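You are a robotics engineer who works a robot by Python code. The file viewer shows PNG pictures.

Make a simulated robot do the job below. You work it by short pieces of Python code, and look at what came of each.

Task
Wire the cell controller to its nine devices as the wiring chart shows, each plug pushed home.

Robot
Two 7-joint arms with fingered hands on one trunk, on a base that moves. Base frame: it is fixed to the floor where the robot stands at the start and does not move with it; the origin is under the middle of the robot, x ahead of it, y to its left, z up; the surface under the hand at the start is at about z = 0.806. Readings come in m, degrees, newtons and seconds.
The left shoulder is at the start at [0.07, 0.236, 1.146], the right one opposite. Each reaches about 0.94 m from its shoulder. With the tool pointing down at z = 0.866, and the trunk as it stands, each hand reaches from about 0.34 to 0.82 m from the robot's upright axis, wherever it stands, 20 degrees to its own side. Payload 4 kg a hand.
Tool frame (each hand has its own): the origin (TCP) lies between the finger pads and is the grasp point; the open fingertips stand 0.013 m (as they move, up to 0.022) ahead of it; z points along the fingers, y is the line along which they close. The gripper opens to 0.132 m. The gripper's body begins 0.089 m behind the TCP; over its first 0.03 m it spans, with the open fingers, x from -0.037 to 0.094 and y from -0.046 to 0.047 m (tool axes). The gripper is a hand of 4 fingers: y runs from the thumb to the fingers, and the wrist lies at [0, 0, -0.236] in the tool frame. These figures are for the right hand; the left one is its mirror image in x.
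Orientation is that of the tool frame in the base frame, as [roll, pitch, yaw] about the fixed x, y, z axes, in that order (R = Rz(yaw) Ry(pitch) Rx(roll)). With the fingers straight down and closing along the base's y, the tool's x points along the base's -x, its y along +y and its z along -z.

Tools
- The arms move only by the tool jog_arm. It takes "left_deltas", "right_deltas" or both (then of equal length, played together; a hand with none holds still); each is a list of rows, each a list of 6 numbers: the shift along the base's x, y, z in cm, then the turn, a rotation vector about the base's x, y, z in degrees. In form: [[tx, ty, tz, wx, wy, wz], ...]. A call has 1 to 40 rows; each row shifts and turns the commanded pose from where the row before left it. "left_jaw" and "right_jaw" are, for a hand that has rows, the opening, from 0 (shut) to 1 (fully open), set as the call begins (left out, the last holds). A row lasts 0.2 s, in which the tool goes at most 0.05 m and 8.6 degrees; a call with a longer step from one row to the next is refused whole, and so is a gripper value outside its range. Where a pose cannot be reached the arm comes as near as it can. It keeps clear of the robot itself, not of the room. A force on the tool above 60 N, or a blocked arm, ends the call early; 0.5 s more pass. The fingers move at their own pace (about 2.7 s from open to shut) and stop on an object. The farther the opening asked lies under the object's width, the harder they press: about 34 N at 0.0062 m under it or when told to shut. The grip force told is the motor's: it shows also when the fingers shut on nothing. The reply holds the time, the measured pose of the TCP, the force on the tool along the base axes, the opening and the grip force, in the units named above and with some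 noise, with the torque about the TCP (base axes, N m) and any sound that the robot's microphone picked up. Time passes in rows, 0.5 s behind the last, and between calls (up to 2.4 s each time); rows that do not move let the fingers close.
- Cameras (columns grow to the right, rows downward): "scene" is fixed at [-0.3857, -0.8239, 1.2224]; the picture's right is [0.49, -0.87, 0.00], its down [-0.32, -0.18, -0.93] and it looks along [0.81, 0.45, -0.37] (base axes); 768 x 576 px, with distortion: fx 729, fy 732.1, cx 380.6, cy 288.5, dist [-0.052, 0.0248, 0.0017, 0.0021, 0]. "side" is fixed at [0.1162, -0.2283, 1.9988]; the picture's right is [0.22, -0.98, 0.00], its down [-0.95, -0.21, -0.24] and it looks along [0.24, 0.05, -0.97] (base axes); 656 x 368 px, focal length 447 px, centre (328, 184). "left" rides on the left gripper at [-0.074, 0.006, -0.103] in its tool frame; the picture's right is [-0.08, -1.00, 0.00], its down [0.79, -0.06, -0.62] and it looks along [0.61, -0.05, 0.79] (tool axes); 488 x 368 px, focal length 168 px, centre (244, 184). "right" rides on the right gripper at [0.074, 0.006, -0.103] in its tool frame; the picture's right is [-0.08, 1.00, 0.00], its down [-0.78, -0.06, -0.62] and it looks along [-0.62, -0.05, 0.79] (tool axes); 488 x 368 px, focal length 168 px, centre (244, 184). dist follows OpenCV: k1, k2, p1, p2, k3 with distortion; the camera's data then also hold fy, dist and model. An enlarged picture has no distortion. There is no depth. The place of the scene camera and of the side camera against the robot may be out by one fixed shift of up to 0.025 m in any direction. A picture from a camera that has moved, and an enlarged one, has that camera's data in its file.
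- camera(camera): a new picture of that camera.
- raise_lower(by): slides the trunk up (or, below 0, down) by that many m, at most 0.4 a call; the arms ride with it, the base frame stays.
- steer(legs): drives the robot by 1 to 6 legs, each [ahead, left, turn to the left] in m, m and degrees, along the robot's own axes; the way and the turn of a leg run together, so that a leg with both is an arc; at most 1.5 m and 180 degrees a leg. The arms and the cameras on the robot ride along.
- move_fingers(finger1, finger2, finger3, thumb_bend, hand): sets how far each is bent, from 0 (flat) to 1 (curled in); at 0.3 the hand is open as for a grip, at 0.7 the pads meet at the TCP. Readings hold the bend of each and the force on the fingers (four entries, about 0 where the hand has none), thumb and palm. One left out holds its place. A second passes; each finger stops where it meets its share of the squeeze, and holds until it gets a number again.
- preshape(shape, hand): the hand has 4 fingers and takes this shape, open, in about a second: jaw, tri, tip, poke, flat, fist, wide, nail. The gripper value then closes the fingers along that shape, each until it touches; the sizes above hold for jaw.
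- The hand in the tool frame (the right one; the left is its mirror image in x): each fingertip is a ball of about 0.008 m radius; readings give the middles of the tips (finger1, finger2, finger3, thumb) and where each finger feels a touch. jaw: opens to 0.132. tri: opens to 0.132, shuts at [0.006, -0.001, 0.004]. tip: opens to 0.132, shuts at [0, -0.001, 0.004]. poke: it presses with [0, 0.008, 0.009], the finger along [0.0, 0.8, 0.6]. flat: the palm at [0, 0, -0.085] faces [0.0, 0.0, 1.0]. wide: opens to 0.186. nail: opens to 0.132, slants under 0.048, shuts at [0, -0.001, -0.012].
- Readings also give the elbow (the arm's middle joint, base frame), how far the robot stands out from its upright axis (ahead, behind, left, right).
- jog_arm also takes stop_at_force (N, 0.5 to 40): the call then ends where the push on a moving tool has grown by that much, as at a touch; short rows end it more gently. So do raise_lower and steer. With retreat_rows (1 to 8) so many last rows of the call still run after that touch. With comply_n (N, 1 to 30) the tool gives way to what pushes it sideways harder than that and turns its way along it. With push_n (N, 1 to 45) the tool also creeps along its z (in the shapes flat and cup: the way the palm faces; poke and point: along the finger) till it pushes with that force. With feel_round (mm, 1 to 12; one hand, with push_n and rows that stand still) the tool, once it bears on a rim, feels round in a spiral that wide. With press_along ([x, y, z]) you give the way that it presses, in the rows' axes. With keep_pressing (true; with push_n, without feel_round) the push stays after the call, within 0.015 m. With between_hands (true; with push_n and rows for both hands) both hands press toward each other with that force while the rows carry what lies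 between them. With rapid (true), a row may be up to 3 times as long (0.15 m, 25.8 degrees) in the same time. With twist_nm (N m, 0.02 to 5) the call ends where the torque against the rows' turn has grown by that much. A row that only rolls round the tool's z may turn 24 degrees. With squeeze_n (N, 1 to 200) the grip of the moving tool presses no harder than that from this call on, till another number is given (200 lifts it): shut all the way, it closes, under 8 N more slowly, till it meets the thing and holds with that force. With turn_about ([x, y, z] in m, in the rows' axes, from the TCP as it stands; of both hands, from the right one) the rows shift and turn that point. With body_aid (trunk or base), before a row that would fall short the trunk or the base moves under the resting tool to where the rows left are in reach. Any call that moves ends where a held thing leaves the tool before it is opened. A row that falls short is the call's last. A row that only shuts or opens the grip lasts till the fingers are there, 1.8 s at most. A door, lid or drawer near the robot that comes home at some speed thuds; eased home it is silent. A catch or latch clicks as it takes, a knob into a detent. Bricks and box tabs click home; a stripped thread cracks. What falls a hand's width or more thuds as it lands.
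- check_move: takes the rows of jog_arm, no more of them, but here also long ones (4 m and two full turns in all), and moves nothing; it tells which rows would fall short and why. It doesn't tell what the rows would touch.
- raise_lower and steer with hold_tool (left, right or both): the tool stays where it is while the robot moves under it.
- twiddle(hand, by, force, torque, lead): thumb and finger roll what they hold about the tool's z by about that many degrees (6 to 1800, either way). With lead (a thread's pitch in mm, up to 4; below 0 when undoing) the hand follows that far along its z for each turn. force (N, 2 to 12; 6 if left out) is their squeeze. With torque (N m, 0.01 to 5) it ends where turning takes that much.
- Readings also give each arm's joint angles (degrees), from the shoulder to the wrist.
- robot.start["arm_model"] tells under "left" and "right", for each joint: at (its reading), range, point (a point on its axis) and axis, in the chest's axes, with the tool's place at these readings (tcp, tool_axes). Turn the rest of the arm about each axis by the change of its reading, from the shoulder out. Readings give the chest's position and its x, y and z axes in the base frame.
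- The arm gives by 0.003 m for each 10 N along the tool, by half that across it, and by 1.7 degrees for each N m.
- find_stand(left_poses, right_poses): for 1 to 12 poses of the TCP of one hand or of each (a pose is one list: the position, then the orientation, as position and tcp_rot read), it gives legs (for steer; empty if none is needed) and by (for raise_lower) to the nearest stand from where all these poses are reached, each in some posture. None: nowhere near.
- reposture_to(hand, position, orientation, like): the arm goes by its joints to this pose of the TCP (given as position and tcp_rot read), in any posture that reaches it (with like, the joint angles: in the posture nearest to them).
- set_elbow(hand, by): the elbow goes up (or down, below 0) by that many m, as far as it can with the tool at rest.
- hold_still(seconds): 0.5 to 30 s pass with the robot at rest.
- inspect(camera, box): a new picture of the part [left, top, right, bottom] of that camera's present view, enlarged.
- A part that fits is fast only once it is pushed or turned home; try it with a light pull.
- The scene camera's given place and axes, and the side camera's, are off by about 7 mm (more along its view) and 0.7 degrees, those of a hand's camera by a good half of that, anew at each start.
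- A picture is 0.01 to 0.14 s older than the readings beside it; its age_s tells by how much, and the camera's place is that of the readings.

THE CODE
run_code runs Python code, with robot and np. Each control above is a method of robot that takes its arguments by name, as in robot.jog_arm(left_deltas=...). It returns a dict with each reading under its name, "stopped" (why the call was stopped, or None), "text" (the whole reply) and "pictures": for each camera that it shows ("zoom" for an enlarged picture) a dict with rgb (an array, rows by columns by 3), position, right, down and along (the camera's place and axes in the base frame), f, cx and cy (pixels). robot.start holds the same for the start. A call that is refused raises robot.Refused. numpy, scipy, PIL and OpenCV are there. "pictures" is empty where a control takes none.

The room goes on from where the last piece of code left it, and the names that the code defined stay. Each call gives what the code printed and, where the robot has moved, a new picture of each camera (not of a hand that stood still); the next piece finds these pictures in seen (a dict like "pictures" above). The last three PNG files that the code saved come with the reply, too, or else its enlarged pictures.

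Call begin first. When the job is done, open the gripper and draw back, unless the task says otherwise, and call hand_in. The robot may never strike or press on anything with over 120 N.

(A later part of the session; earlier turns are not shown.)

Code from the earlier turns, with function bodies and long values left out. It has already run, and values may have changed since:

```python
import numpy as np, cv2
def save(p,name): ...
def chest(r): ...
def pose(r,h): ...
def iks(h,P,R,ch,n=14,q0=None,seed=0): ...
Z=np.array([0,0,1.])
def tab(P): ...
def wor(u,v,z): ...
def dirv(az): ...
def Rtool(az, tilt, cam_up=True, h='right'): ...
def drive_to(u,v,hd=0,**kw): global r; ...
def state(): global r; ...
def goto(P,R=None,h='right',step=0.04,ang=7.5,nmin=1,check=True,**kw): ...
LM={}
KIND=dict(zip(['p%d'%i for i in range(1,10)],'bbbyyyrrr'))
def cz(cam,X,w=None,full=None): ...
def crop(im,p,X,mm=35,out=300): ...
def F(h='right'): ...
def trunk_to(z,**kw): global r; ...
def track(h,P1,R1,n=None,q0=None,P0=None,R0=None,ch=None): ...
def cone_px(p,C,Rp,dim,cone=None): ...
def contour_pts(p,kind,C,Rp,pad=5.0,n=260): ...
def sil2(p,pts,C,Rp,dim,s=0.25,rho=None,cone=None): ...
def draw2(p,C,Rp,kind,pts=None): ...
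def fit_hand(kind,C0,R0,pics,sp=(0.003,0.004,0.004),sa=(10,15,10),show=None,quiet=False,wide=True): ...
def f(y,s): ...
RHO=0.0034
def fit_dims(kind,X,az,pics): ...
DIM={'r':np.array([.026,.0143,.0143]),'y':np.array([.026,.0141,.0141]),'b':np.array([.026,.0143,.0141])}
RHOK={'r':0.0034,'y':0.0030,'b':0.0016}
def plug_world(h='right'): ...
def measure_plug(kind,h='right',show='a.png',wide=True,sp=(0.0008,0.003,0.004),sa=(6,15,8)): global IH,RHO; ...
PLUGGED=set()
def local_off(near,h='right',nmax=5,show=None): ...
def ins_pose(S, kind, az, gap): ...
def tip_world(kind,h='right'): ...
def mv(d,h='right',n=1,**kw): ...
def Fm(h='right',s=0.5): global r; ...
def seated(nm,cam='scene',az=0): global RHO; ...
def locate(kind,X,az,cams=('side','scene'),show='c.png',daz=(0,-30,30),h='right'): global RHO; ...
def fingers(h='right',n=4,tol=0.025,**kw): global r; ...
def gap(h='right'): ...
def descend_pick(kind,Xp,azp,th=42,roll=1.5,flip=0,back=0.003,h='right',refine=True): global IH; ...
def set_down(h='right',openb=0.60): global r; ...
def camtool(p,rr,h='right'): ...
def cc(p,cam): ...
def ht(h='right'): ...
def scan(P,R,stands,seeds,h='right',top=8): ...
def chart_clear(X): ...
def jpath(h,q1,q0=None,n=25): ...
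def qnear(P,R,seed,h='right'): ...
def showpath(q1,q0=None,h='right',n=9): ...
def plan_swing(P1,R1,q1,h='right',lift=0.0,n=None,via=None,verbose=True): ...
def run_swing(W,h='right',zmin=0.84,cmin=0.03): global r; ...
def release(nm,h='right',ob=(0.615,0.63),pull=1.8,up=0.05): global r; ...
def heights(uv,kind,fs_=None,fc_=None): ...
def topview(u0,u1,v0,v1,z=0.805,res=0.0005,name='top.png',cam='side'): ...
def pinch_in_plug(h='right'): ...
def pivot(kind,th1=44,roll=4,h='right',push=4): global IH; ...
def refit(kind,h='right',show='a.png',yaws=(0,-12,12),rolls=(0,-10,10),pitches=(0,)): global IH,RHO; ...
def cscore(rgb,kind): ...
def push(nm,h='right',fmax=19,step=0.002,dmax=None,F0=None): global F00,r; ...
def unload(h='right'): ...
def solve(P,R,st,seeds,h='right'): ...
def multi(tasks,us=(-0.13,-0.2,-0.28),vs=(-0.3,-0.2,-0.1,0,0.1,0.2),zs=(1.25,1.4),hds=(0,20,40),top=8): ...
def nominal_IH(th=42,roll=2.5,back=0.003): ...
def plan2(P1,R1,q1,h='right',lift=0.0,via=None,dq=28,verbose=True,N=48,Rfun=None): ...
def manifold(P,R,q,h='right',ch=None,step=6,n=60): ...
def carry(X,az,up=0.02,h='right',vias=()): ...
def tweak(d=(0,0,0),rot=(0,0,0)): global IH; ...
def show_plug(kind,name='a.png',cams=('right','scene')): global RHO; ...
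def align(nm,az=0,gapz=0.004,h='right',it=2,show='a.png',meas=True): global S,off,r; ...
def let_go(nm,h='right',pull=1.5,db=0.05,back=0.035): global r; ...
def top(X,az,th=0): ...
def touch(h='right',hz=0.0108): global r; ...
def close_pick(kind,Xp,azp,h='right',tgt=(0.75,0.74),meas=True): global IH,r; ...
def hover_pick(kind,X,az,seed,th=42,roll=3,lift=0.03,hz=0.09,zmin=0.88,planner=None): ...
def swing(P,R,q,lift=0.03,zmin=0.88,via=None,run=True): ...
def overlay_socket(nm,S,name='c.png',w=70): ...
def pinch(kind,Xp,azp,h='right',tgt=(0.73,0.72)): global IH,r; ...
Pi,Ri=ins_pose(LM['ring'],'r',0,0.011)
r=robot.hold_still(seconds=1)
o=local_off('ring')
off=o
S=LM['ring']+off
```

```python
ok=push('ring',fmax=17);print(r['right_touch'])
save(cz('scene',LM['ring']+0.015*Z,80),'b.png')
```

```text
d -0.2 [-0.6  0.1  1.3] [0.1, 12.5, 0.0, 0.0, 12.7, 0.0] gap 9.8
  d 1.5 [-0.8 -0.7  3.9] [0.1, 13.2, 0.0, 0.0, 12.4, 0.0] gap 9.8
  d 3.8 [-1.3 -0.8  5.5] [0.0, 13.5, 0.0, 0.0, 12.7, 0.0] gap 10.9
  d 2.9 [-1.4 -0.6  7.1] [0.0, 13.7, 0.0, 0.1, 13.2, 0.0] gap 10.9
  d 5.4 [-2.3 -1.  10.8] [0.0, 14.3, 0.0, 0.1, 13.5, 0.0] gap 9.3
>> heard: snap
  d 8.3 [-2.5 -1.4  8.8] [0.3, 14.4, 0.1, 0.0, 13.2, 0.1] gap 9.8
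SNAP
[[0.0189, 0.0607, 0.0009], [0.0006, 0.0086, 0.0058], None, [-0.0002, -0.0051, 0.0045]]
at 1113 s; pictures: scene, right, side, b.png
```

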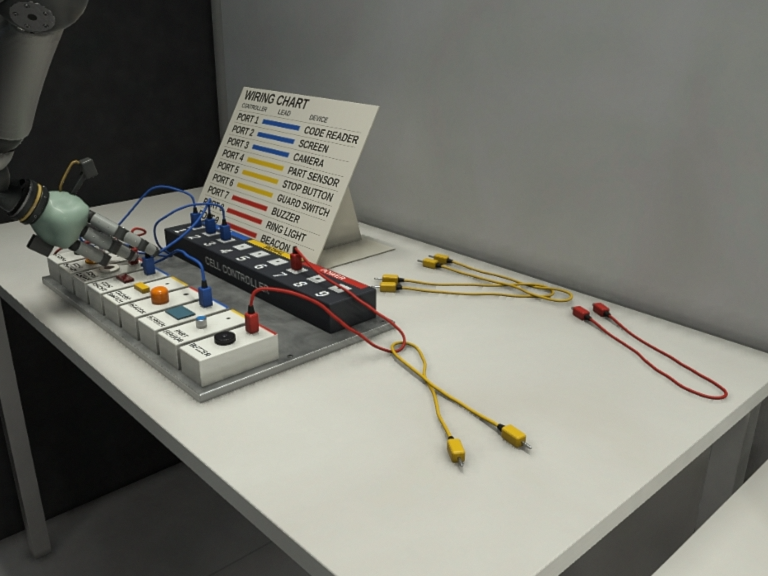

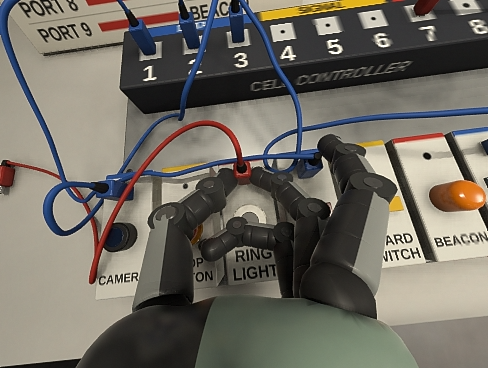

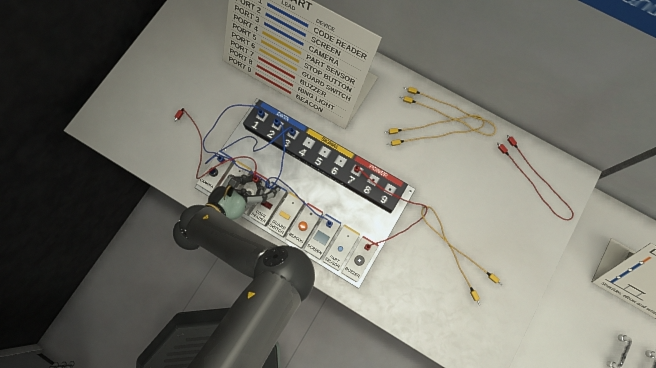

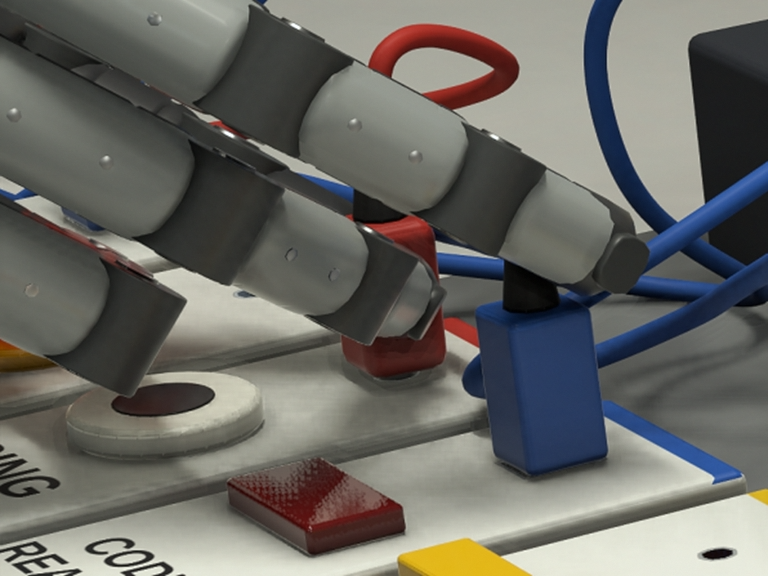

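```python
r=robot.move_fingers(hand='right',finger1=0.28)
let_go('ring',db=0.04,back=0.035)
mv(wor(-0.01,-0.01,0.05)-wor(0,0,0),n=4,stop_at_force=3);print(r['stopped'])
mv(0.06*Z,n=3)
save(seated('ring','scene',0),'a.png')
topview(0.18,0.6,0.05,0.65,res=0.0006,name='b.png')
save(cz('scene',wor(0.35,0.33,0.85),160),'c.png')
```

```text
pull -5.6 N after 2.7 mm [0.1, 12.0, 0.1, 0.0, 12.2, 0.0]
gap 0.0236 [0.1, 0.0, 0.0, 0.0, 0.1, 0.0] [0.28, 0.63, 1.0, 0.65]
[0.2 0.3 0. ] None
None
at 1124 s; pictures: scene, right, side, a.png, b.png, c.png
```

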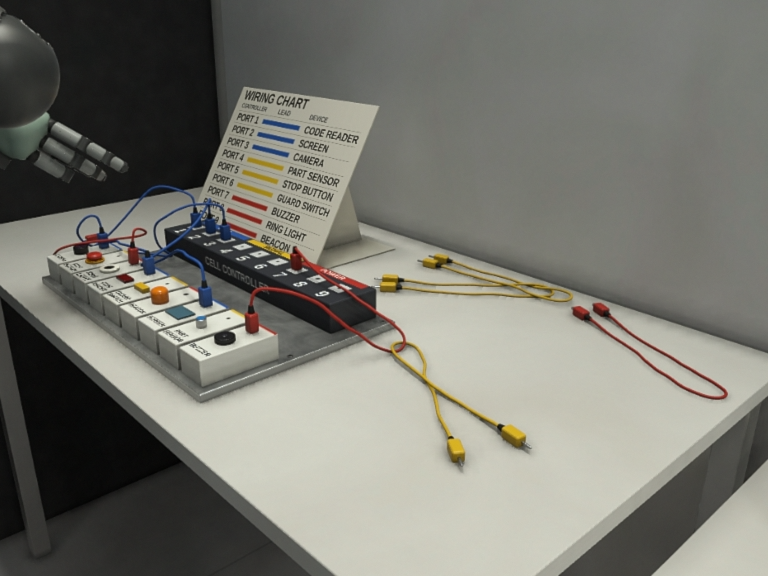

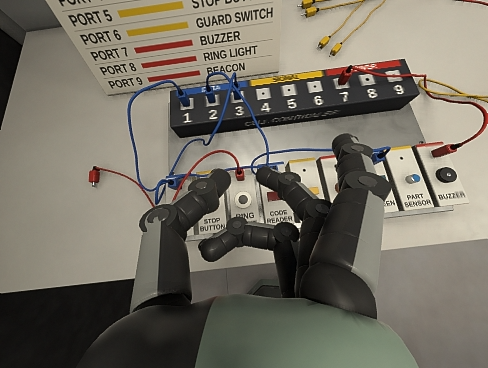

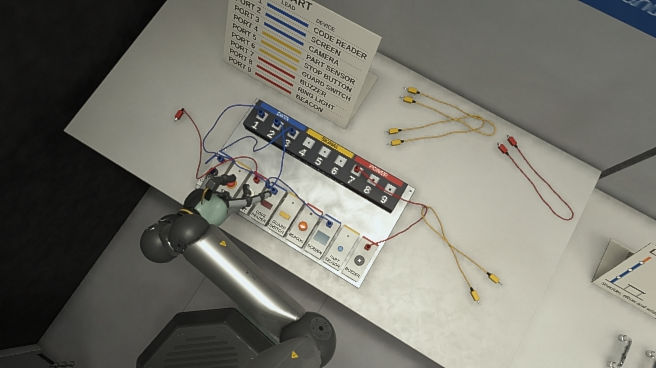

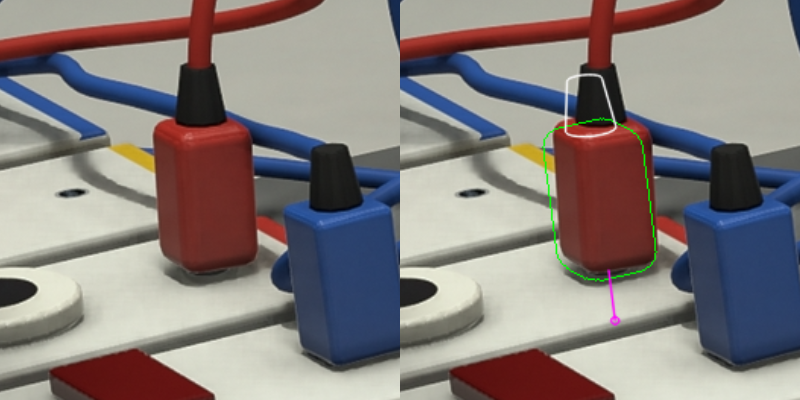

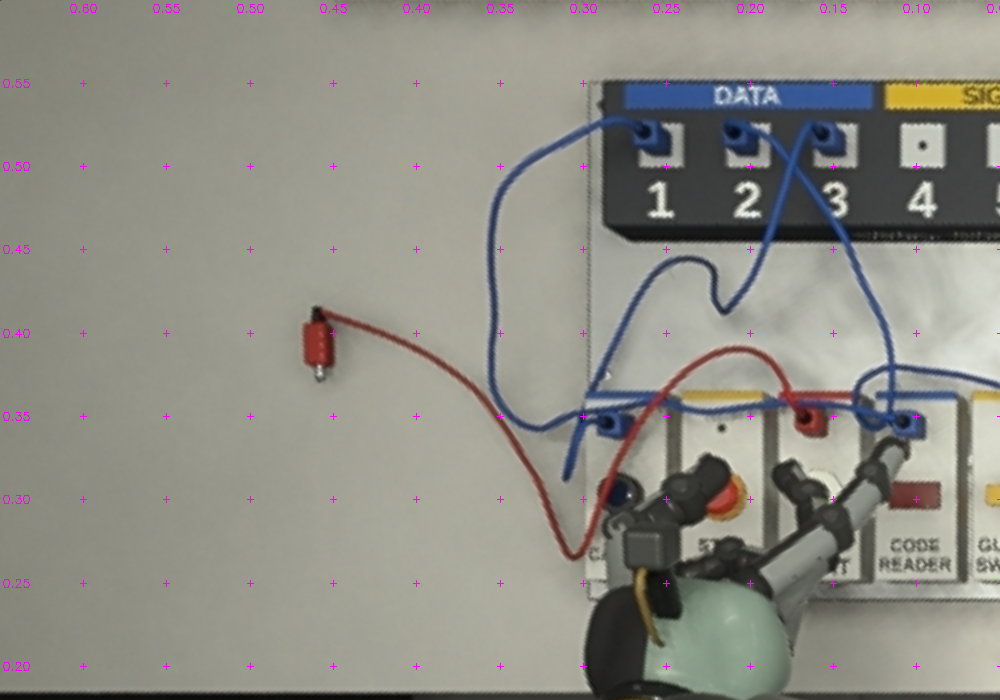

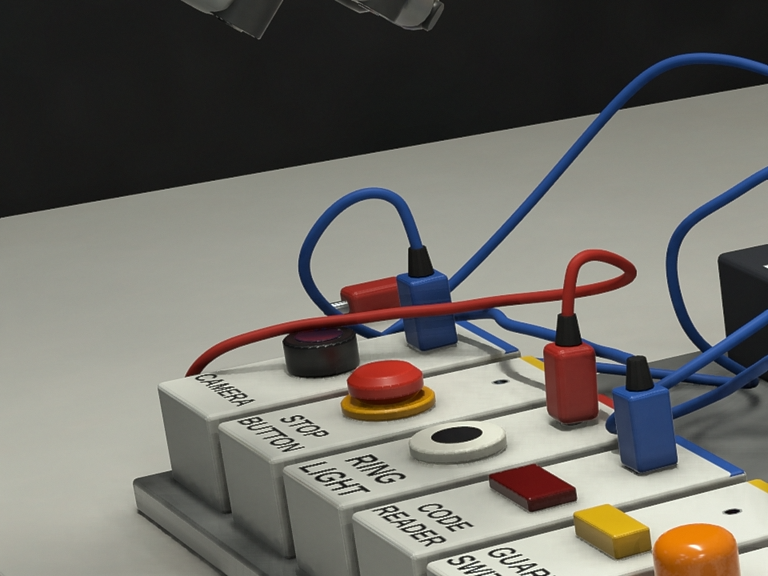

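```python
def seat_sheet(nms,name,cam='scene'):
    ims=[]
    for nm in nms:
        kind=KIND[nm];global RHO;RHO=RHOK[kind]
        C=LM[nm]+Z*DIM[kind][0]/2;Rp=np.c_[-Z,np.cross(-dirv(0),-Z),-dirv(0)]
        z=cz(cam,C);ims.append(np.vstack([crop(z['rgb'],z,C,mm=25,out=330),crop(draw2(z,C,Rp,kind),z,C,mm=25,out=330)]))
    save(np.hstack(ims),name)
seat_sheet(['ring','buzzer','p7','code'],'a.png')
seat_sheet(['p1','p2','camera','screen'],'b.png')
```

```text
at 1124 s; pictures: a.png, b.png
```

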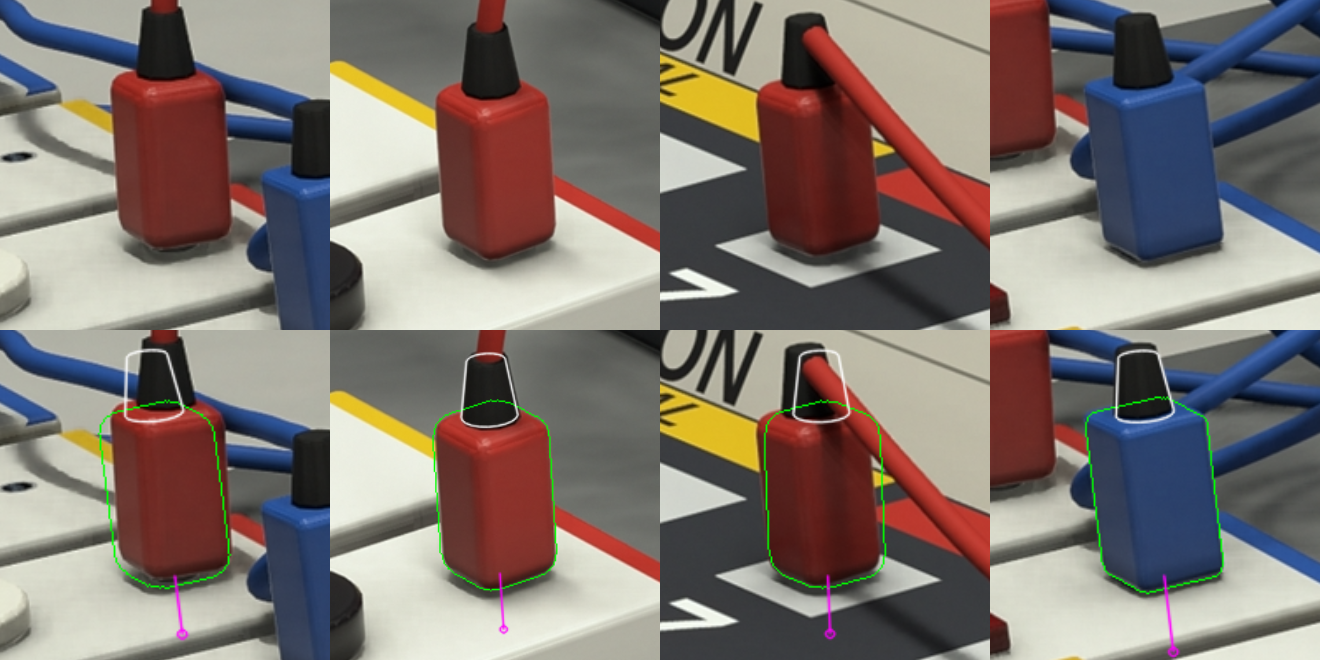

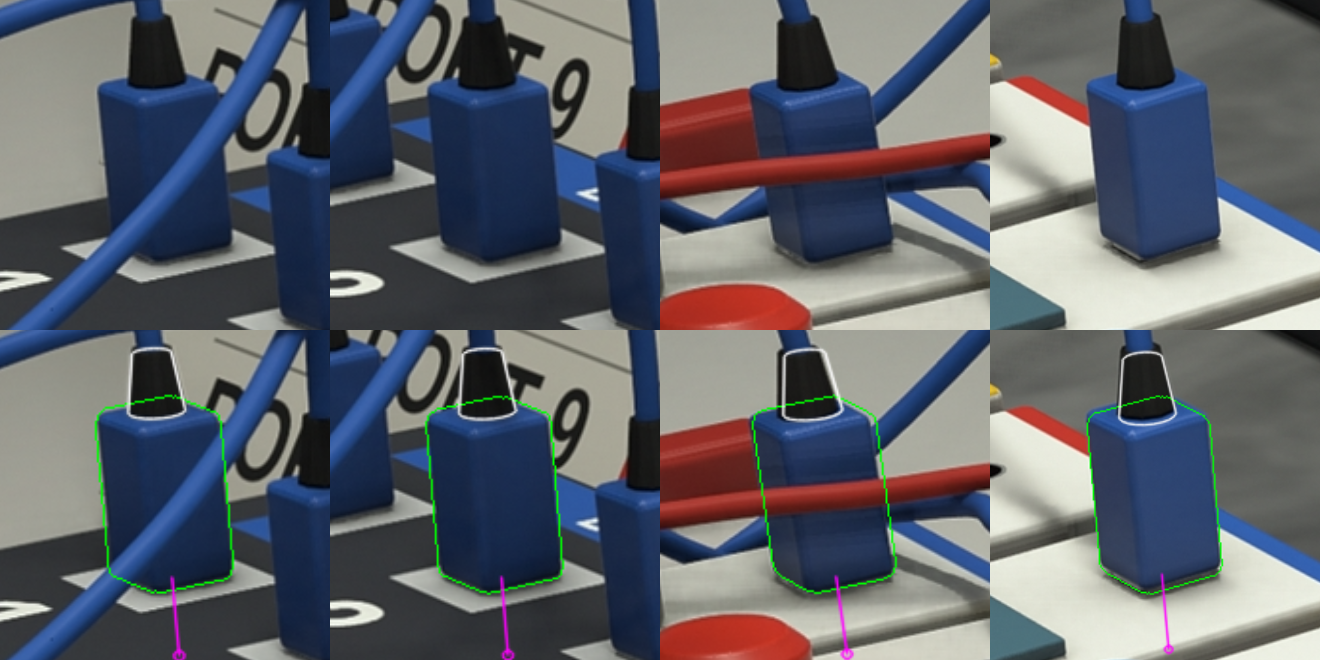

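```python
def press_home(nm,fpush=13,h='right',nmax=8):
    for i in range(nmax):
        f_=Fm(h)-F00
        print('  press',f_.round(1),'z %.1f'%((r[h+'_position'][2]-LM[nm][2])*1000),r[h+'_finger forces'])
        if f_[2]>fpush: break
        mv(-float(np.clip((fpush+1-f_[2])/2500,0.001,0.002))*Z,h,stop_at_force=9)
def ease(h='right'):
    for i in range(8):
        f_=(Fm(h)-F00)[2]
        if f_<2.5: break
        mv(float(np.clip((f_-1.5)/3500,0.0006,0.002))*Z,h)
    print('eased',(Fm(h)-F00).round(1))
def open_back(nm,h='right',db=0.04,back=0.035):
    global r
    b=r[h+'_bend']
    r=robot.move_fingers(hand=h,finger2=round(b[1]-db,3),thumb_bend=round(b[3]-db,3));print('gap',round(gap(h),4),r[h+'_finger forces'],r[h+'_bend'])
    P,R=pose(r,h)
    mv(-back*R[:,2],h,n=4,stop_at_force=4);print(F(h),r['stopped'])
    if r['stopped']: raise RuntimeError('snag')
    PLUGGED.add(nm)
Pi,Ri=ins_pose(LM['ring']+wor(0.001,0,0)-wor(0,0,0),'r',0,-0.0095+0.001)
goto(Pi-0.05*Ri[:,2]+0.02*Z,Ri,step=0.02,stop_at_force=4)
goto(Pi-0.03*Ri[:,2],Ri,step=0.015,check=False,stop_at_force=4)
goto(Pi,Ri,step=0.008,check=False,stop_at_force=3);print(F(),r['stopped'],r['right_finger forces'])
F00=Fm()
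save(cv2.resize(cz('right',LM['ring']+0.013*Z,100)['rgb'],None,fx=1.6,fy=1.6),'c.png')
r=robot.move_fingers(hand='right',finger2=0.75,thumb_bend=0.74);print(r['right_finger forces'],gap(),Fm()-F00)
save(cz('scene',LM['ring']+0.015*Z,60),'a.png')
press_home('ring')
save(cz('scene',LM['ring']+0.015*Z,60),'b.png')
```

```text
[-0.2  0.3 -0.3] None [0.0, 0.0, 0.0, 0.0, 0.0, 0.1]
[0.0, 15.1, 0.0, 0.0, 17.9, 0.1] 0.010271848050717708 [-0.0869  2.6374 -0.54  ]
  press [-0.4  2.9 -0.4] z 22.2 [0.0, 15.3, 0.0, 0.0, 18.1, 0.0]
  press [-1.1  2.4  2.5] z 21.8 [0.1, 15.6, 0.0, 0.0, 18.3, 0.0]
  press [-1.1  1.1  5.1] z 21.8 [0.0, 16.5, 0.1, 0.0, 18.9, 0.0]
  press [-0.8  2.   7. ] z 22.9 [0.1, 16.8, 0.0, 0.0, 19.7, 0.0]
  press [-1.6  0.8 11.7] z 20.3 [0.0, 16.9, 0.1, 0.0, 19.6, 0.1]
  press [-0.9  1.1 13. ] z 20.1 [0.0, 16.7, 0.0, 0.0, 20.0, 0.1]
at 1139 s; pictures: scene, right, side, c.png, a.png, b.png
```

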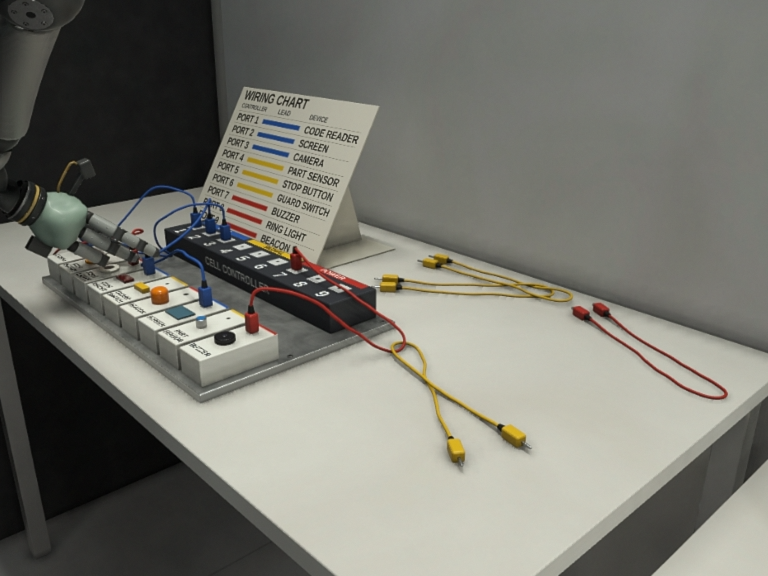

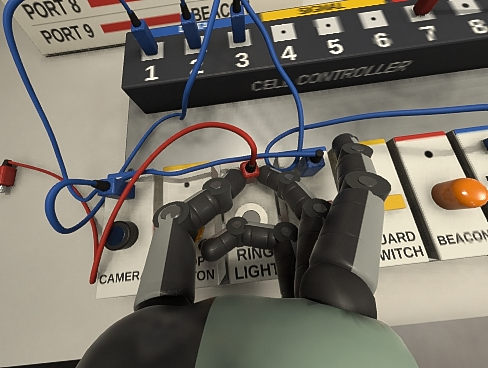

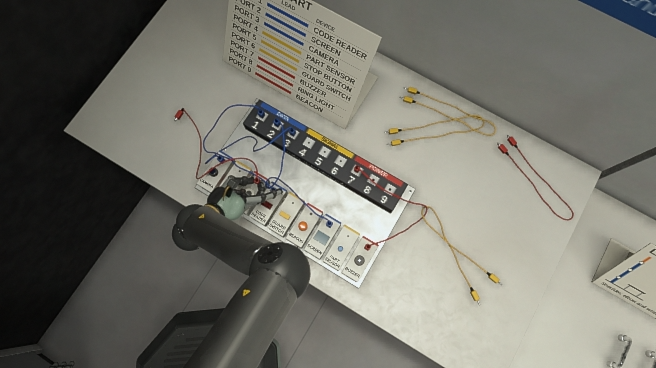

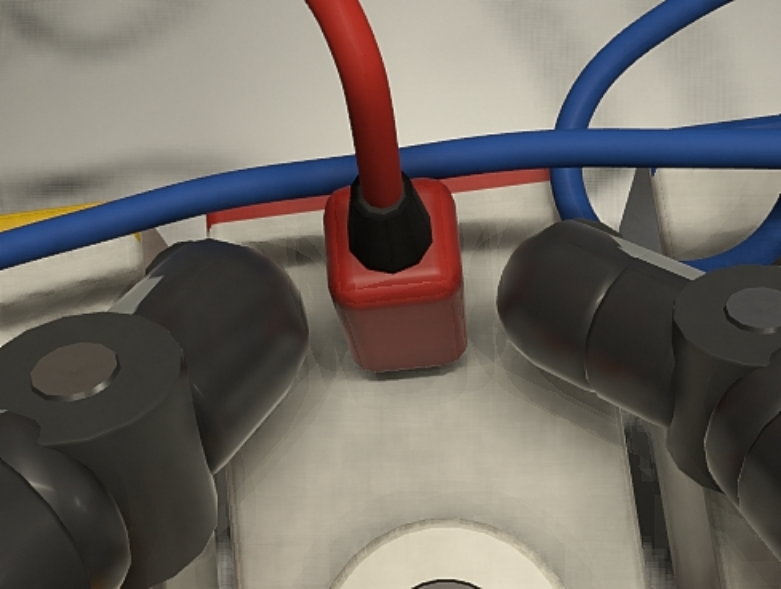

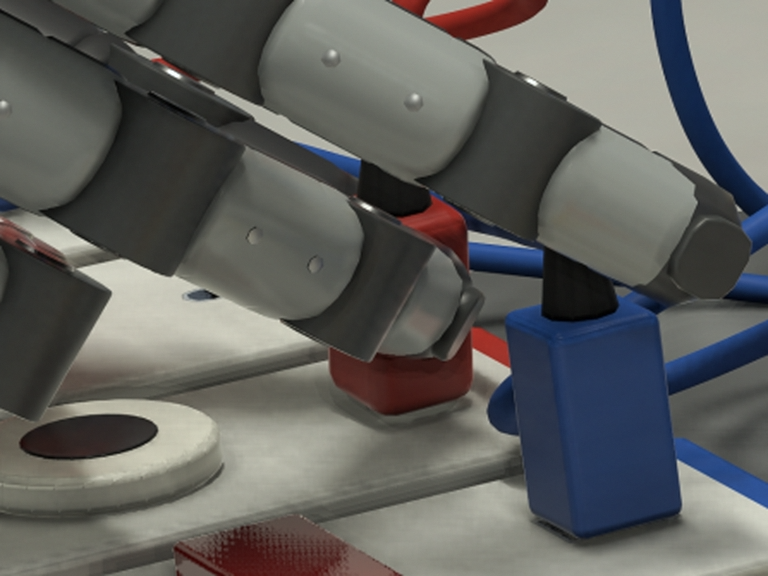

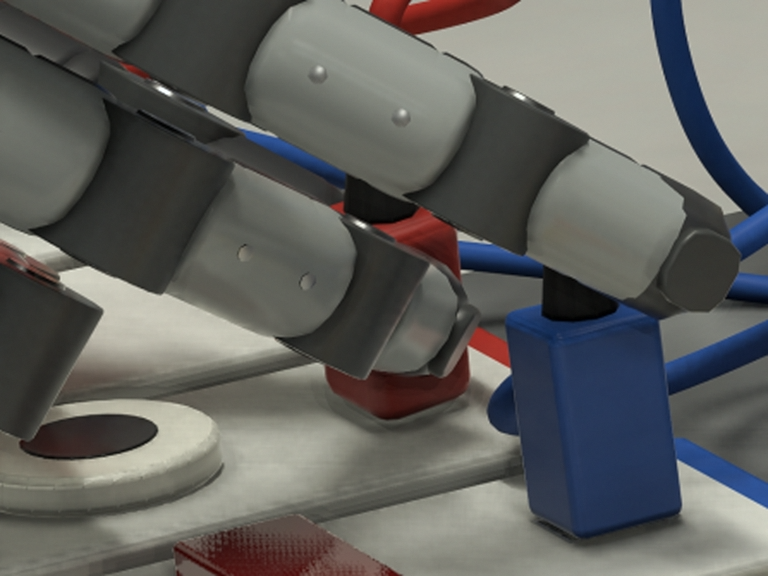

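```python
ease();open_back('ring',db=0.05)
mv(wor(-0.01,-0.01,0.05)-wor(0,0,0),n=4,stop_at_force=3);print(r['stopped'])
mv(0.06*Z,n=3)
seat_sheet(['ring','buzzer','p7','code'],'a.png')
```

```text
eased [0.4 2.2 1.9]
gap 0.0297 [0.1, 0.0, 0.1, 0.0, 0.1, 0.0] [0.28, 0.56, 1.0, 0.67]
[0.3 0.5 0. ] None
None
at 1150 s; pictures: scene, right, side, a.png
```

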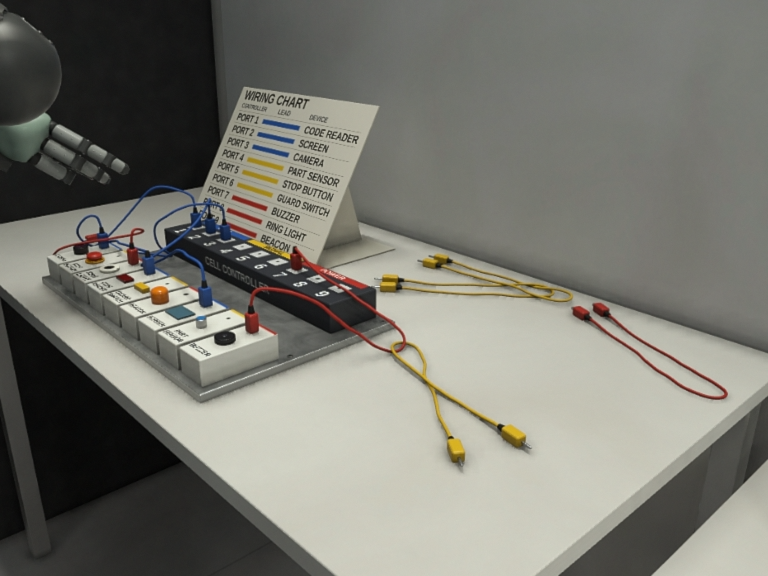

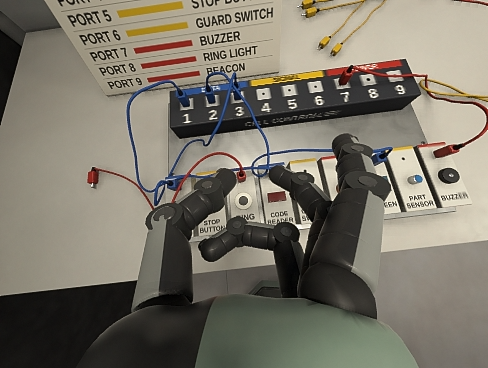

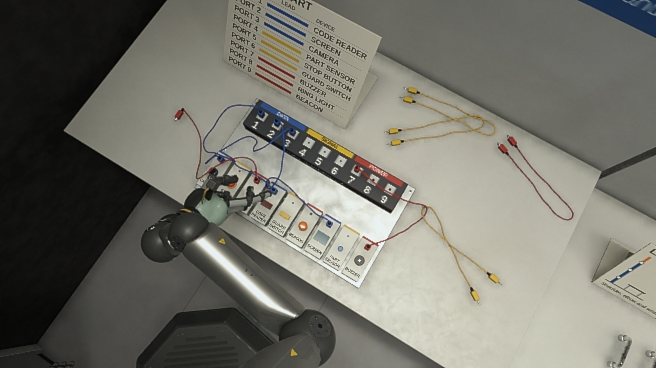

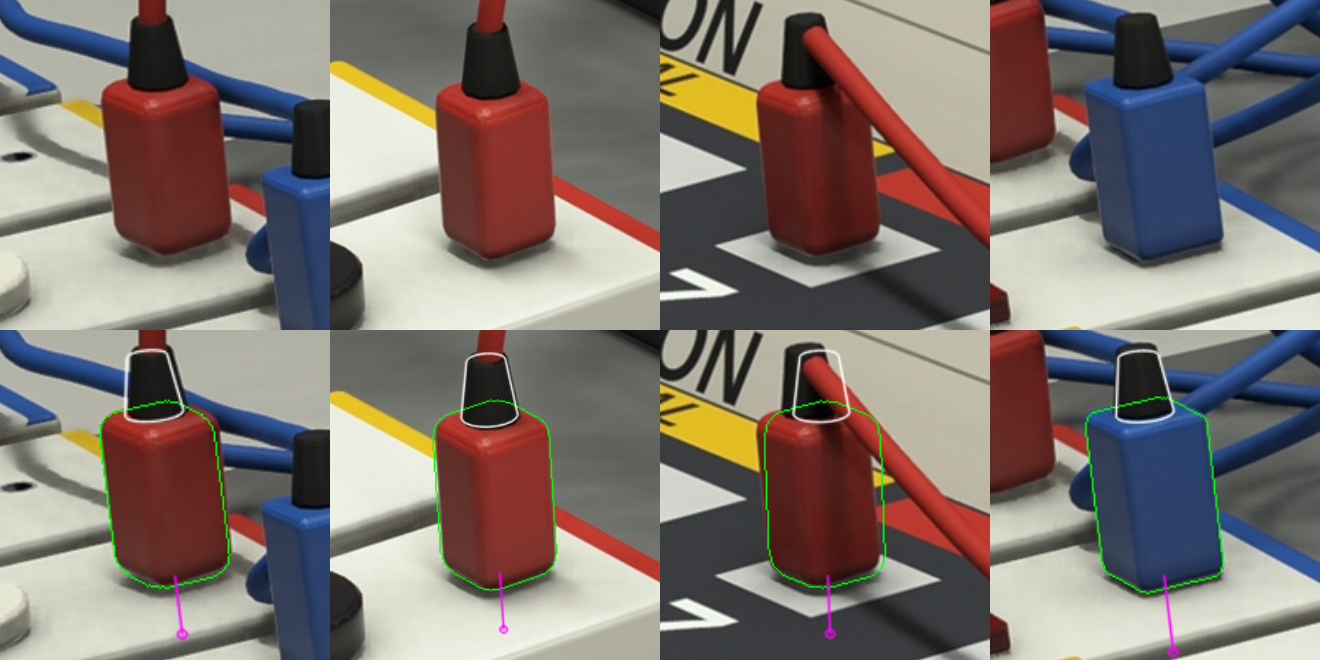

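```python
mv(0.03*Z,n=2)
drive_to(-0.17,0.21,52);print(tab(r['right_position']),r['right_joint angles'])
XA2,aA2=locate('r',wor(0.392,0.459,0.808),181,cams=('side',),show='c.png',daz=(0,))
Pt,Rt=top(XA2,aA2);Ph=Pt+0.13*Z
q=qnear(Ph,Rt,[57,45,-94,95,-60,-19,-75]);print(q.round())
swing(Ph,Rt,q,lift=0.02,zmin=0.92)
fingers(finger1=0,finger3=1.0,finger2=0.62,thumb_bend=0.63);print(r['right_bend'],gap())
XA2,aA2=locate('r',XA2,aA2,cams=('right',),show='b.png',daz=(0,))
XA2,aA2=descend_pick('r',XA2,aA2,th=0,roll=0,back=-0.003)
```

```text
base [-0.1684  0.2061  0.    ] 52.0 None
[0.4023 0.4551 1.031 ] [20.0, 36.8, -36.1, 114.9, -58.8, -101.1, -136.7]
plug r 1 [0.3928 0.4573 0.808 ] 182.7 rms 0.183
[  81.   43. -105.   84.  -68.   -5.  -90.]
roll 10 rest 154 zmin 0.937 chart 0.179 margin 5
plan2 4 step 28 end 154 zmin 0.937 chart 0.179 False
plan_swing 4 step 32 end 0 zmin 0.932 chart 0.211 True
swung [79.6, 43.8, -103.3, 85.2, -68.9, -5.5, -89.3] [0.0, 0.1, 0.0, 0.0, 0.1, 0.0]
[0.01, 0.62, 1.0, 0.64] 0.02735585312273304
plug r 1 [0.3923 0.4565 0.8079] 181.9 rms 0.198
plug r 1 [0.3936 0.4563 0.8079] 181.7 rms 0.198
hand cam shift [ 1.3 -0.2 -0. ]
down [-0.7  0.4  0.8] [0.0, 0.1, 0.1, 0.0, 0.0, 0.1] [0.8309 0.8118 0.8619 0.814 ]
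at 1165 s; pictures: scene, right, left, side, c.png, b.png, a.png
```

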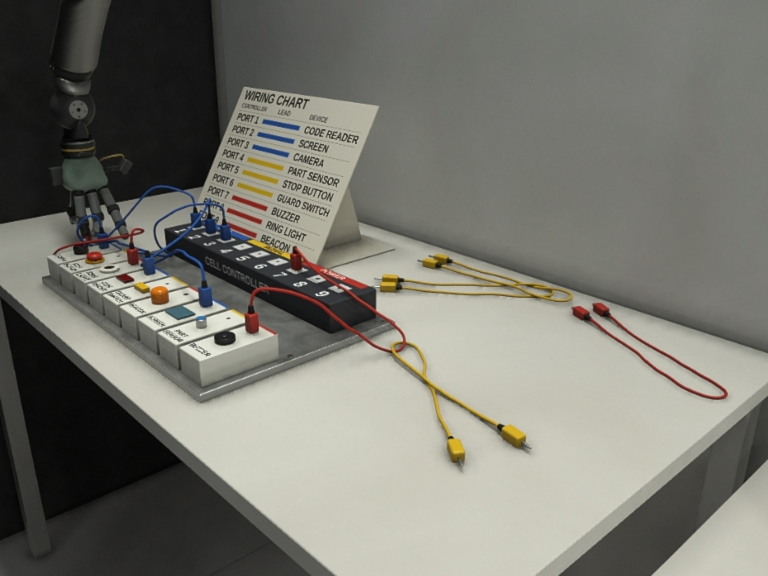

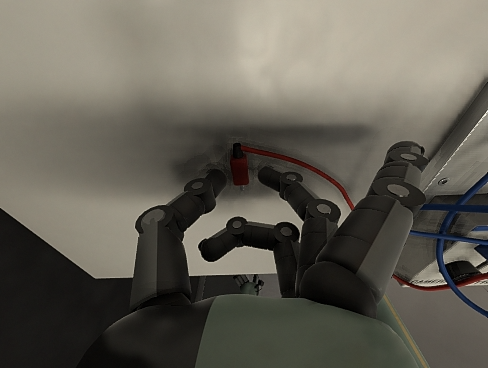

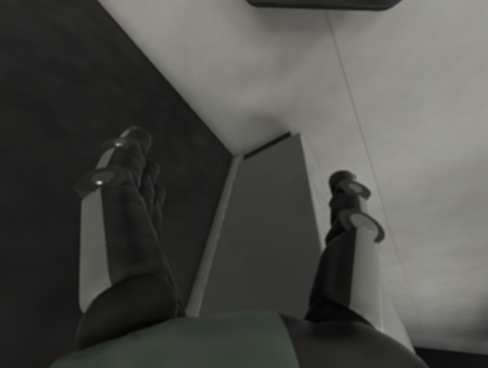

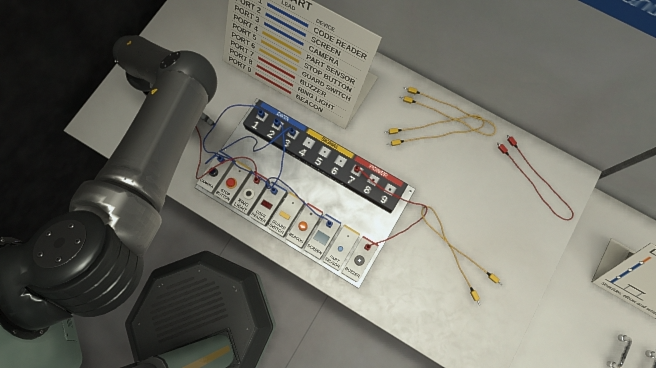

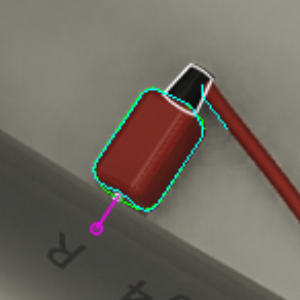

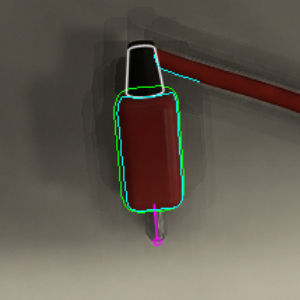

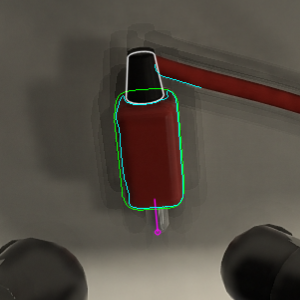

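```python
pinch('r',XA2,aA2)
carry(wor(0.41,0.525,0),72,up=0.012,vias=[(wor(0.40,0.49,0),128,0.012)])
set_down()
XA2,aA2=locate('r',wor(0.41,0.525,0.808),72,cams=('right',),show='b.png')
hover_pick('r',XA2,aA2,[39,38,-61,80,-31,-22,-20],lift=0.01,zmin=0.87)
fingers(finger2=0.62,thumb_bend=0.63)
XA2,aA2=locate('r',XA2,aA2,cams=('right',),show='c.png',daz=(0,))
XA2,aA2=descend_pick('r',XA2,aA2,roll=3,back=0.004)
```

```text
touch [ 0.4 -0.6  0. ] [0.1, 0.1, 0.0, 0.0, 0.0, 0.1] [0.0279 0.0092 0.0589 0.0112]
grip [0.0, 21.3, 0.0, 0.1, 18.1, 0.0] gap 9.0
carry [0.3957 0.4934 0.8284] [ 0.5  0.7 -0.7] [0.0, 16.5, 0.0, 0.0, 16.4, 0.1]
carry [0.4118 0.5295 0.8299] [-0.2 -0.7 -0.9] [0.0, 16.6, 0.0, 0.1, 16.5, 0.0]
!! stopped in row 6 (right hand): the force on the tool changed by as much as was asked; the commanded pose now lies on the row's line, as far along as the tool got []
plug r 1 [0.4175 0.5222 0.8079] 68.0 rms 0.174
hover q [ 25.  54. -54.  94. -21. -26. -18.] 50
roll 5 rest 0 zmin 0.884 chart 0.134 margin 25
plan2 3 step 28 end 0 zmin 0.884 chart 0.134 True
plan_swing 3 step 25 end 0 zmin 0.888 chart 0.134 True
swung [25.9, 54.3, -55.2, 95.3, -20.4, -26.8, -17.1] [0.0, 0.0, 0.0, 0.0, 0.1, 0.0]
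plug r 1 [0.4179 0.5221 0.808 ] 66.7 rms 0.173
plug r 1 [0.4178 0.5228 0.808 ] 66.0 rms 0.186
hand cam shift [-0.1  0.7 -0. ]
down [ 0.6 -1.2 -0.4] [0.1, 0.0, 0.1, 0.0, 0.0, 0.1] [0.8171 0.8152 0.8638 0.8125]
at 1189 s; pictures: scene, right, side, b.png, c.png, a.png
```

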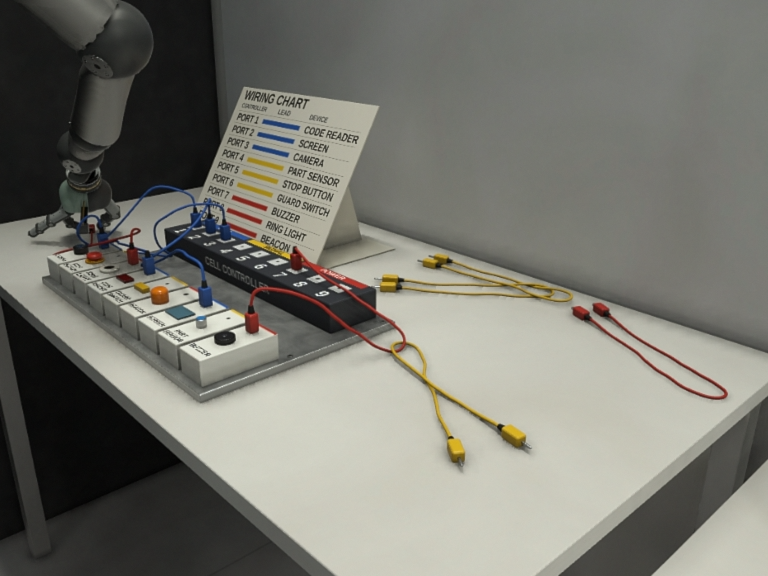

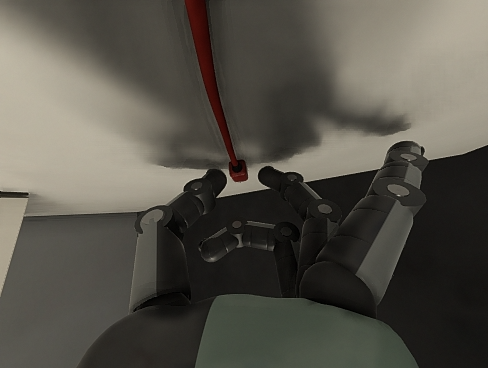

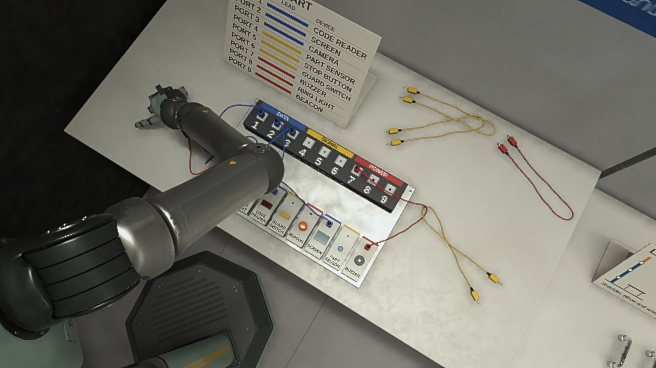

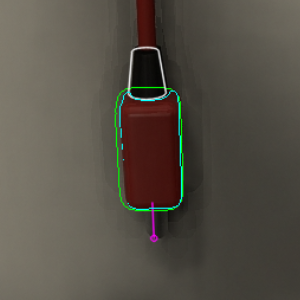

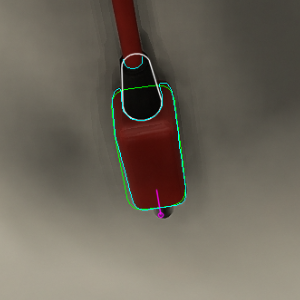

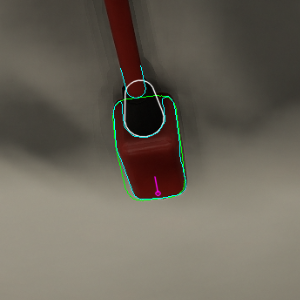

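```python
close_pick('r',XA2,aA2)
assert min(r['right_finger forces'][1],r['right_finger forces'][4])>9
goto(wor(0.38,0.48,0.97))
fingers(finger1=0.45)
drive_to(-0.27,0.15,48,hold_tool='right');print(r['right_joint angles'])
Pm=wor(0.38,0.33,1.20);Rm=Rtool(45,80)
for m,q,e in iks('right',Pm,Rm,chest(r),n=8,q0=np.array([-10,30,-10,115,0,-40,110.])): print(round(m),q.round())
o=multi([ins_pose(LM['p8'],'r',0,0)+(['ins0d'],)],us=(-0.2,-0.27),vs=(-0.2,-0.1,0,0.1),zs=(1.42,),hds=(15,30,45),top=5)
```

```text
touch [-0.3 -0.4  2.5] [0.0, 0.1, 0.0, 0.0, 3.2, 0.0] [0.0147 0.0121 0.0612 0.0113]
closed [0.0, 0.66, 1.0, 0.69] [0.0, 13.0, 0.0, 0.0, 17.3, 0.0] gap 10.7
[0.0, 13.3, 0.0, 0.1, 13.3, 0.0]
fit 1 d [-1.1 -0.  -0.5] rot [-0.3  0.8 -0.2] off [] rms 0.159
in hand [ 0.6  2.8 10.3] phi 46.8 axis [ 0.397  0.917 -0.02 ]
pinch [-3.6 -1.   4.4]
base [-0.2709  0.1543  0.    ] 48.2 None
[37.4, 49.8, -51.3, 88.1, -35.2, -23.9, -14.9]
13 [ 38.  84. -83. 131.  47. -40. 147.]
13 [ -3.  80. -37. 131.  41. -39. 145.]
12 [-14.  12.  22. 132. -23. -36. 118.]
36 (-0.2, -0.1, 1.42, 45) [-13, 13, 2, 100, 37, -50, 106]
36 (-0.27, 0.1, 1.42, 30) [-3, 13, 22, 87, -1, -44, 108]
35 (-0.2, 0, 1.42, 30) [-9, 12, 2, 97, 22, -48, 106]
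35 (-0.2, 0.1, 1.42, 15) [-1, 12, 1, 90, 6, -45, 106]
35 (-0.27, -0.1, 1.42, 45) [-3, 12, 10, 89, 27, -49, 106]
at 1202 s; pictures: scene, right, left, side, a.png
```

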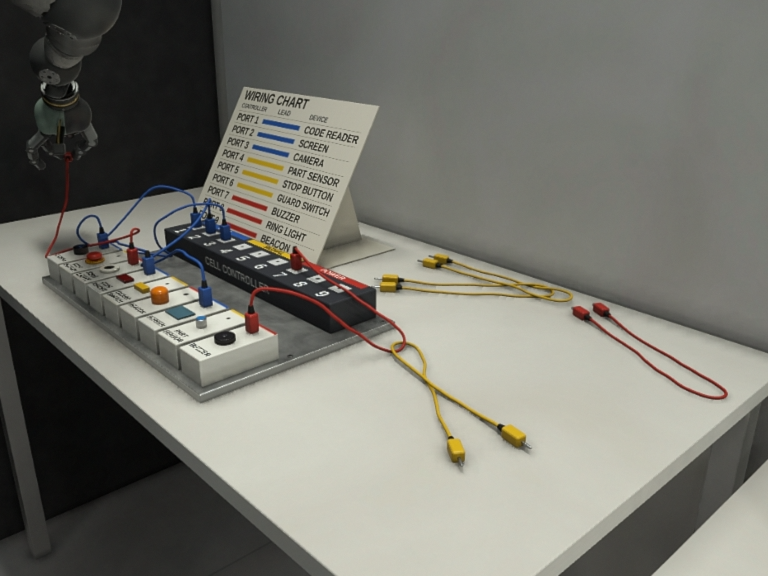

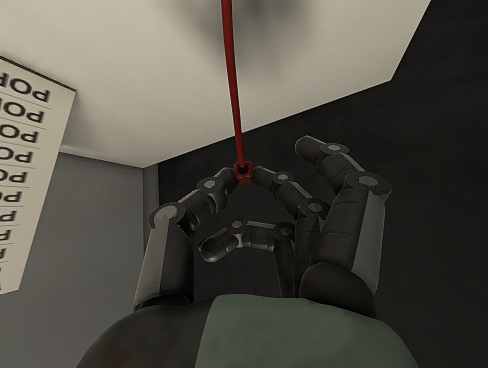

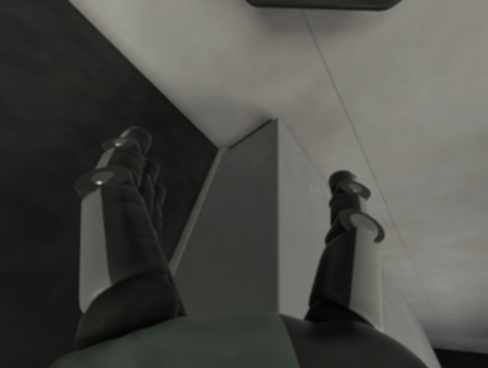

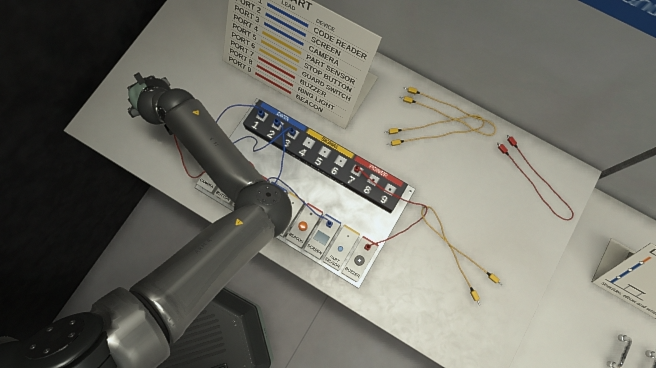

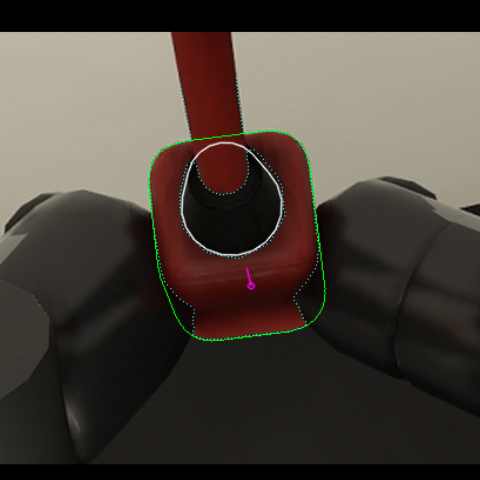

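```python
Pm=wor(0.42,0.33,1.21);Rm=Rtool(45,75)
q=qnear(Pm,Rm,[-10,25,15,125,-15,-36,118]);print(q.round())
swing(Pm,Rm,q,lift=0.02,zmin=0.93);print(F())
drive_to(-0.24,0.0,31);print(tab(r['right_position']),F(),r['right_finger forces'])
save(cz('scene',wor(0.40,0.05,0.98),330),'b.png')
Pi,Ri=ins_pose(LM['p8'],'r',0,0.08);Pq=Pi+wor(-0.02,0,0)-wor(0,0,0)
q=qnear(Pq,Ri,[-9,12,2,97,22,-48,106]);print(q.round())
W=swing(Pq,Ri,q,lift=0.0,zmin=0.92,run=False)
```

```text
[ -1.   9.  32. 127. -45. -44. 126.]
roll 189 rest 0 zmin 0.963 chart 0.199 margin 17
plan2 6 step 28 end 0 zmin 0.963 chart 0.199 True
plan_swing 6 step 25 end 0 zmin 0.963 chart 0.199 True
swing None 42.21077916725244 [-16.1, 56.1, 7.4, 127.5, -9.6, -39.3, 141.2]
swing None 43.597370802181416 [-18.0, 53.0, 10.7, 128.9, -8.6, -39.3, 149.2]
swung [-18.0, 53.0, 10.7, 128.9, -8.6, -39.3, 149.2] [0.0, 12.9, 0.0, 0.0, 13.0, 0.1]
[-0.4 -0.1 -0.6]
base [-0.2446 -0.0021  0.    ] 30.299999999999997 None
[ 0.4681 -0.0453  1.2104] [-0.2 -0.5  0. ] [0.0, 12.8, 0.0, 0.1, 12.7, 0.0]
[ -4.  10.   7. 106.  25. -59.  95.]
roll 15 rest 0 zmin 0.954 chart 0.185 margin 26
plan2 3 step 28 end 0 zmin 0.954 chart 0.185 True
plan_swing 2 step 44 end 0 zmin 0.954 chart 0.185 True
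at 1213 s; pictures: scene, right, left, side, b.png
```

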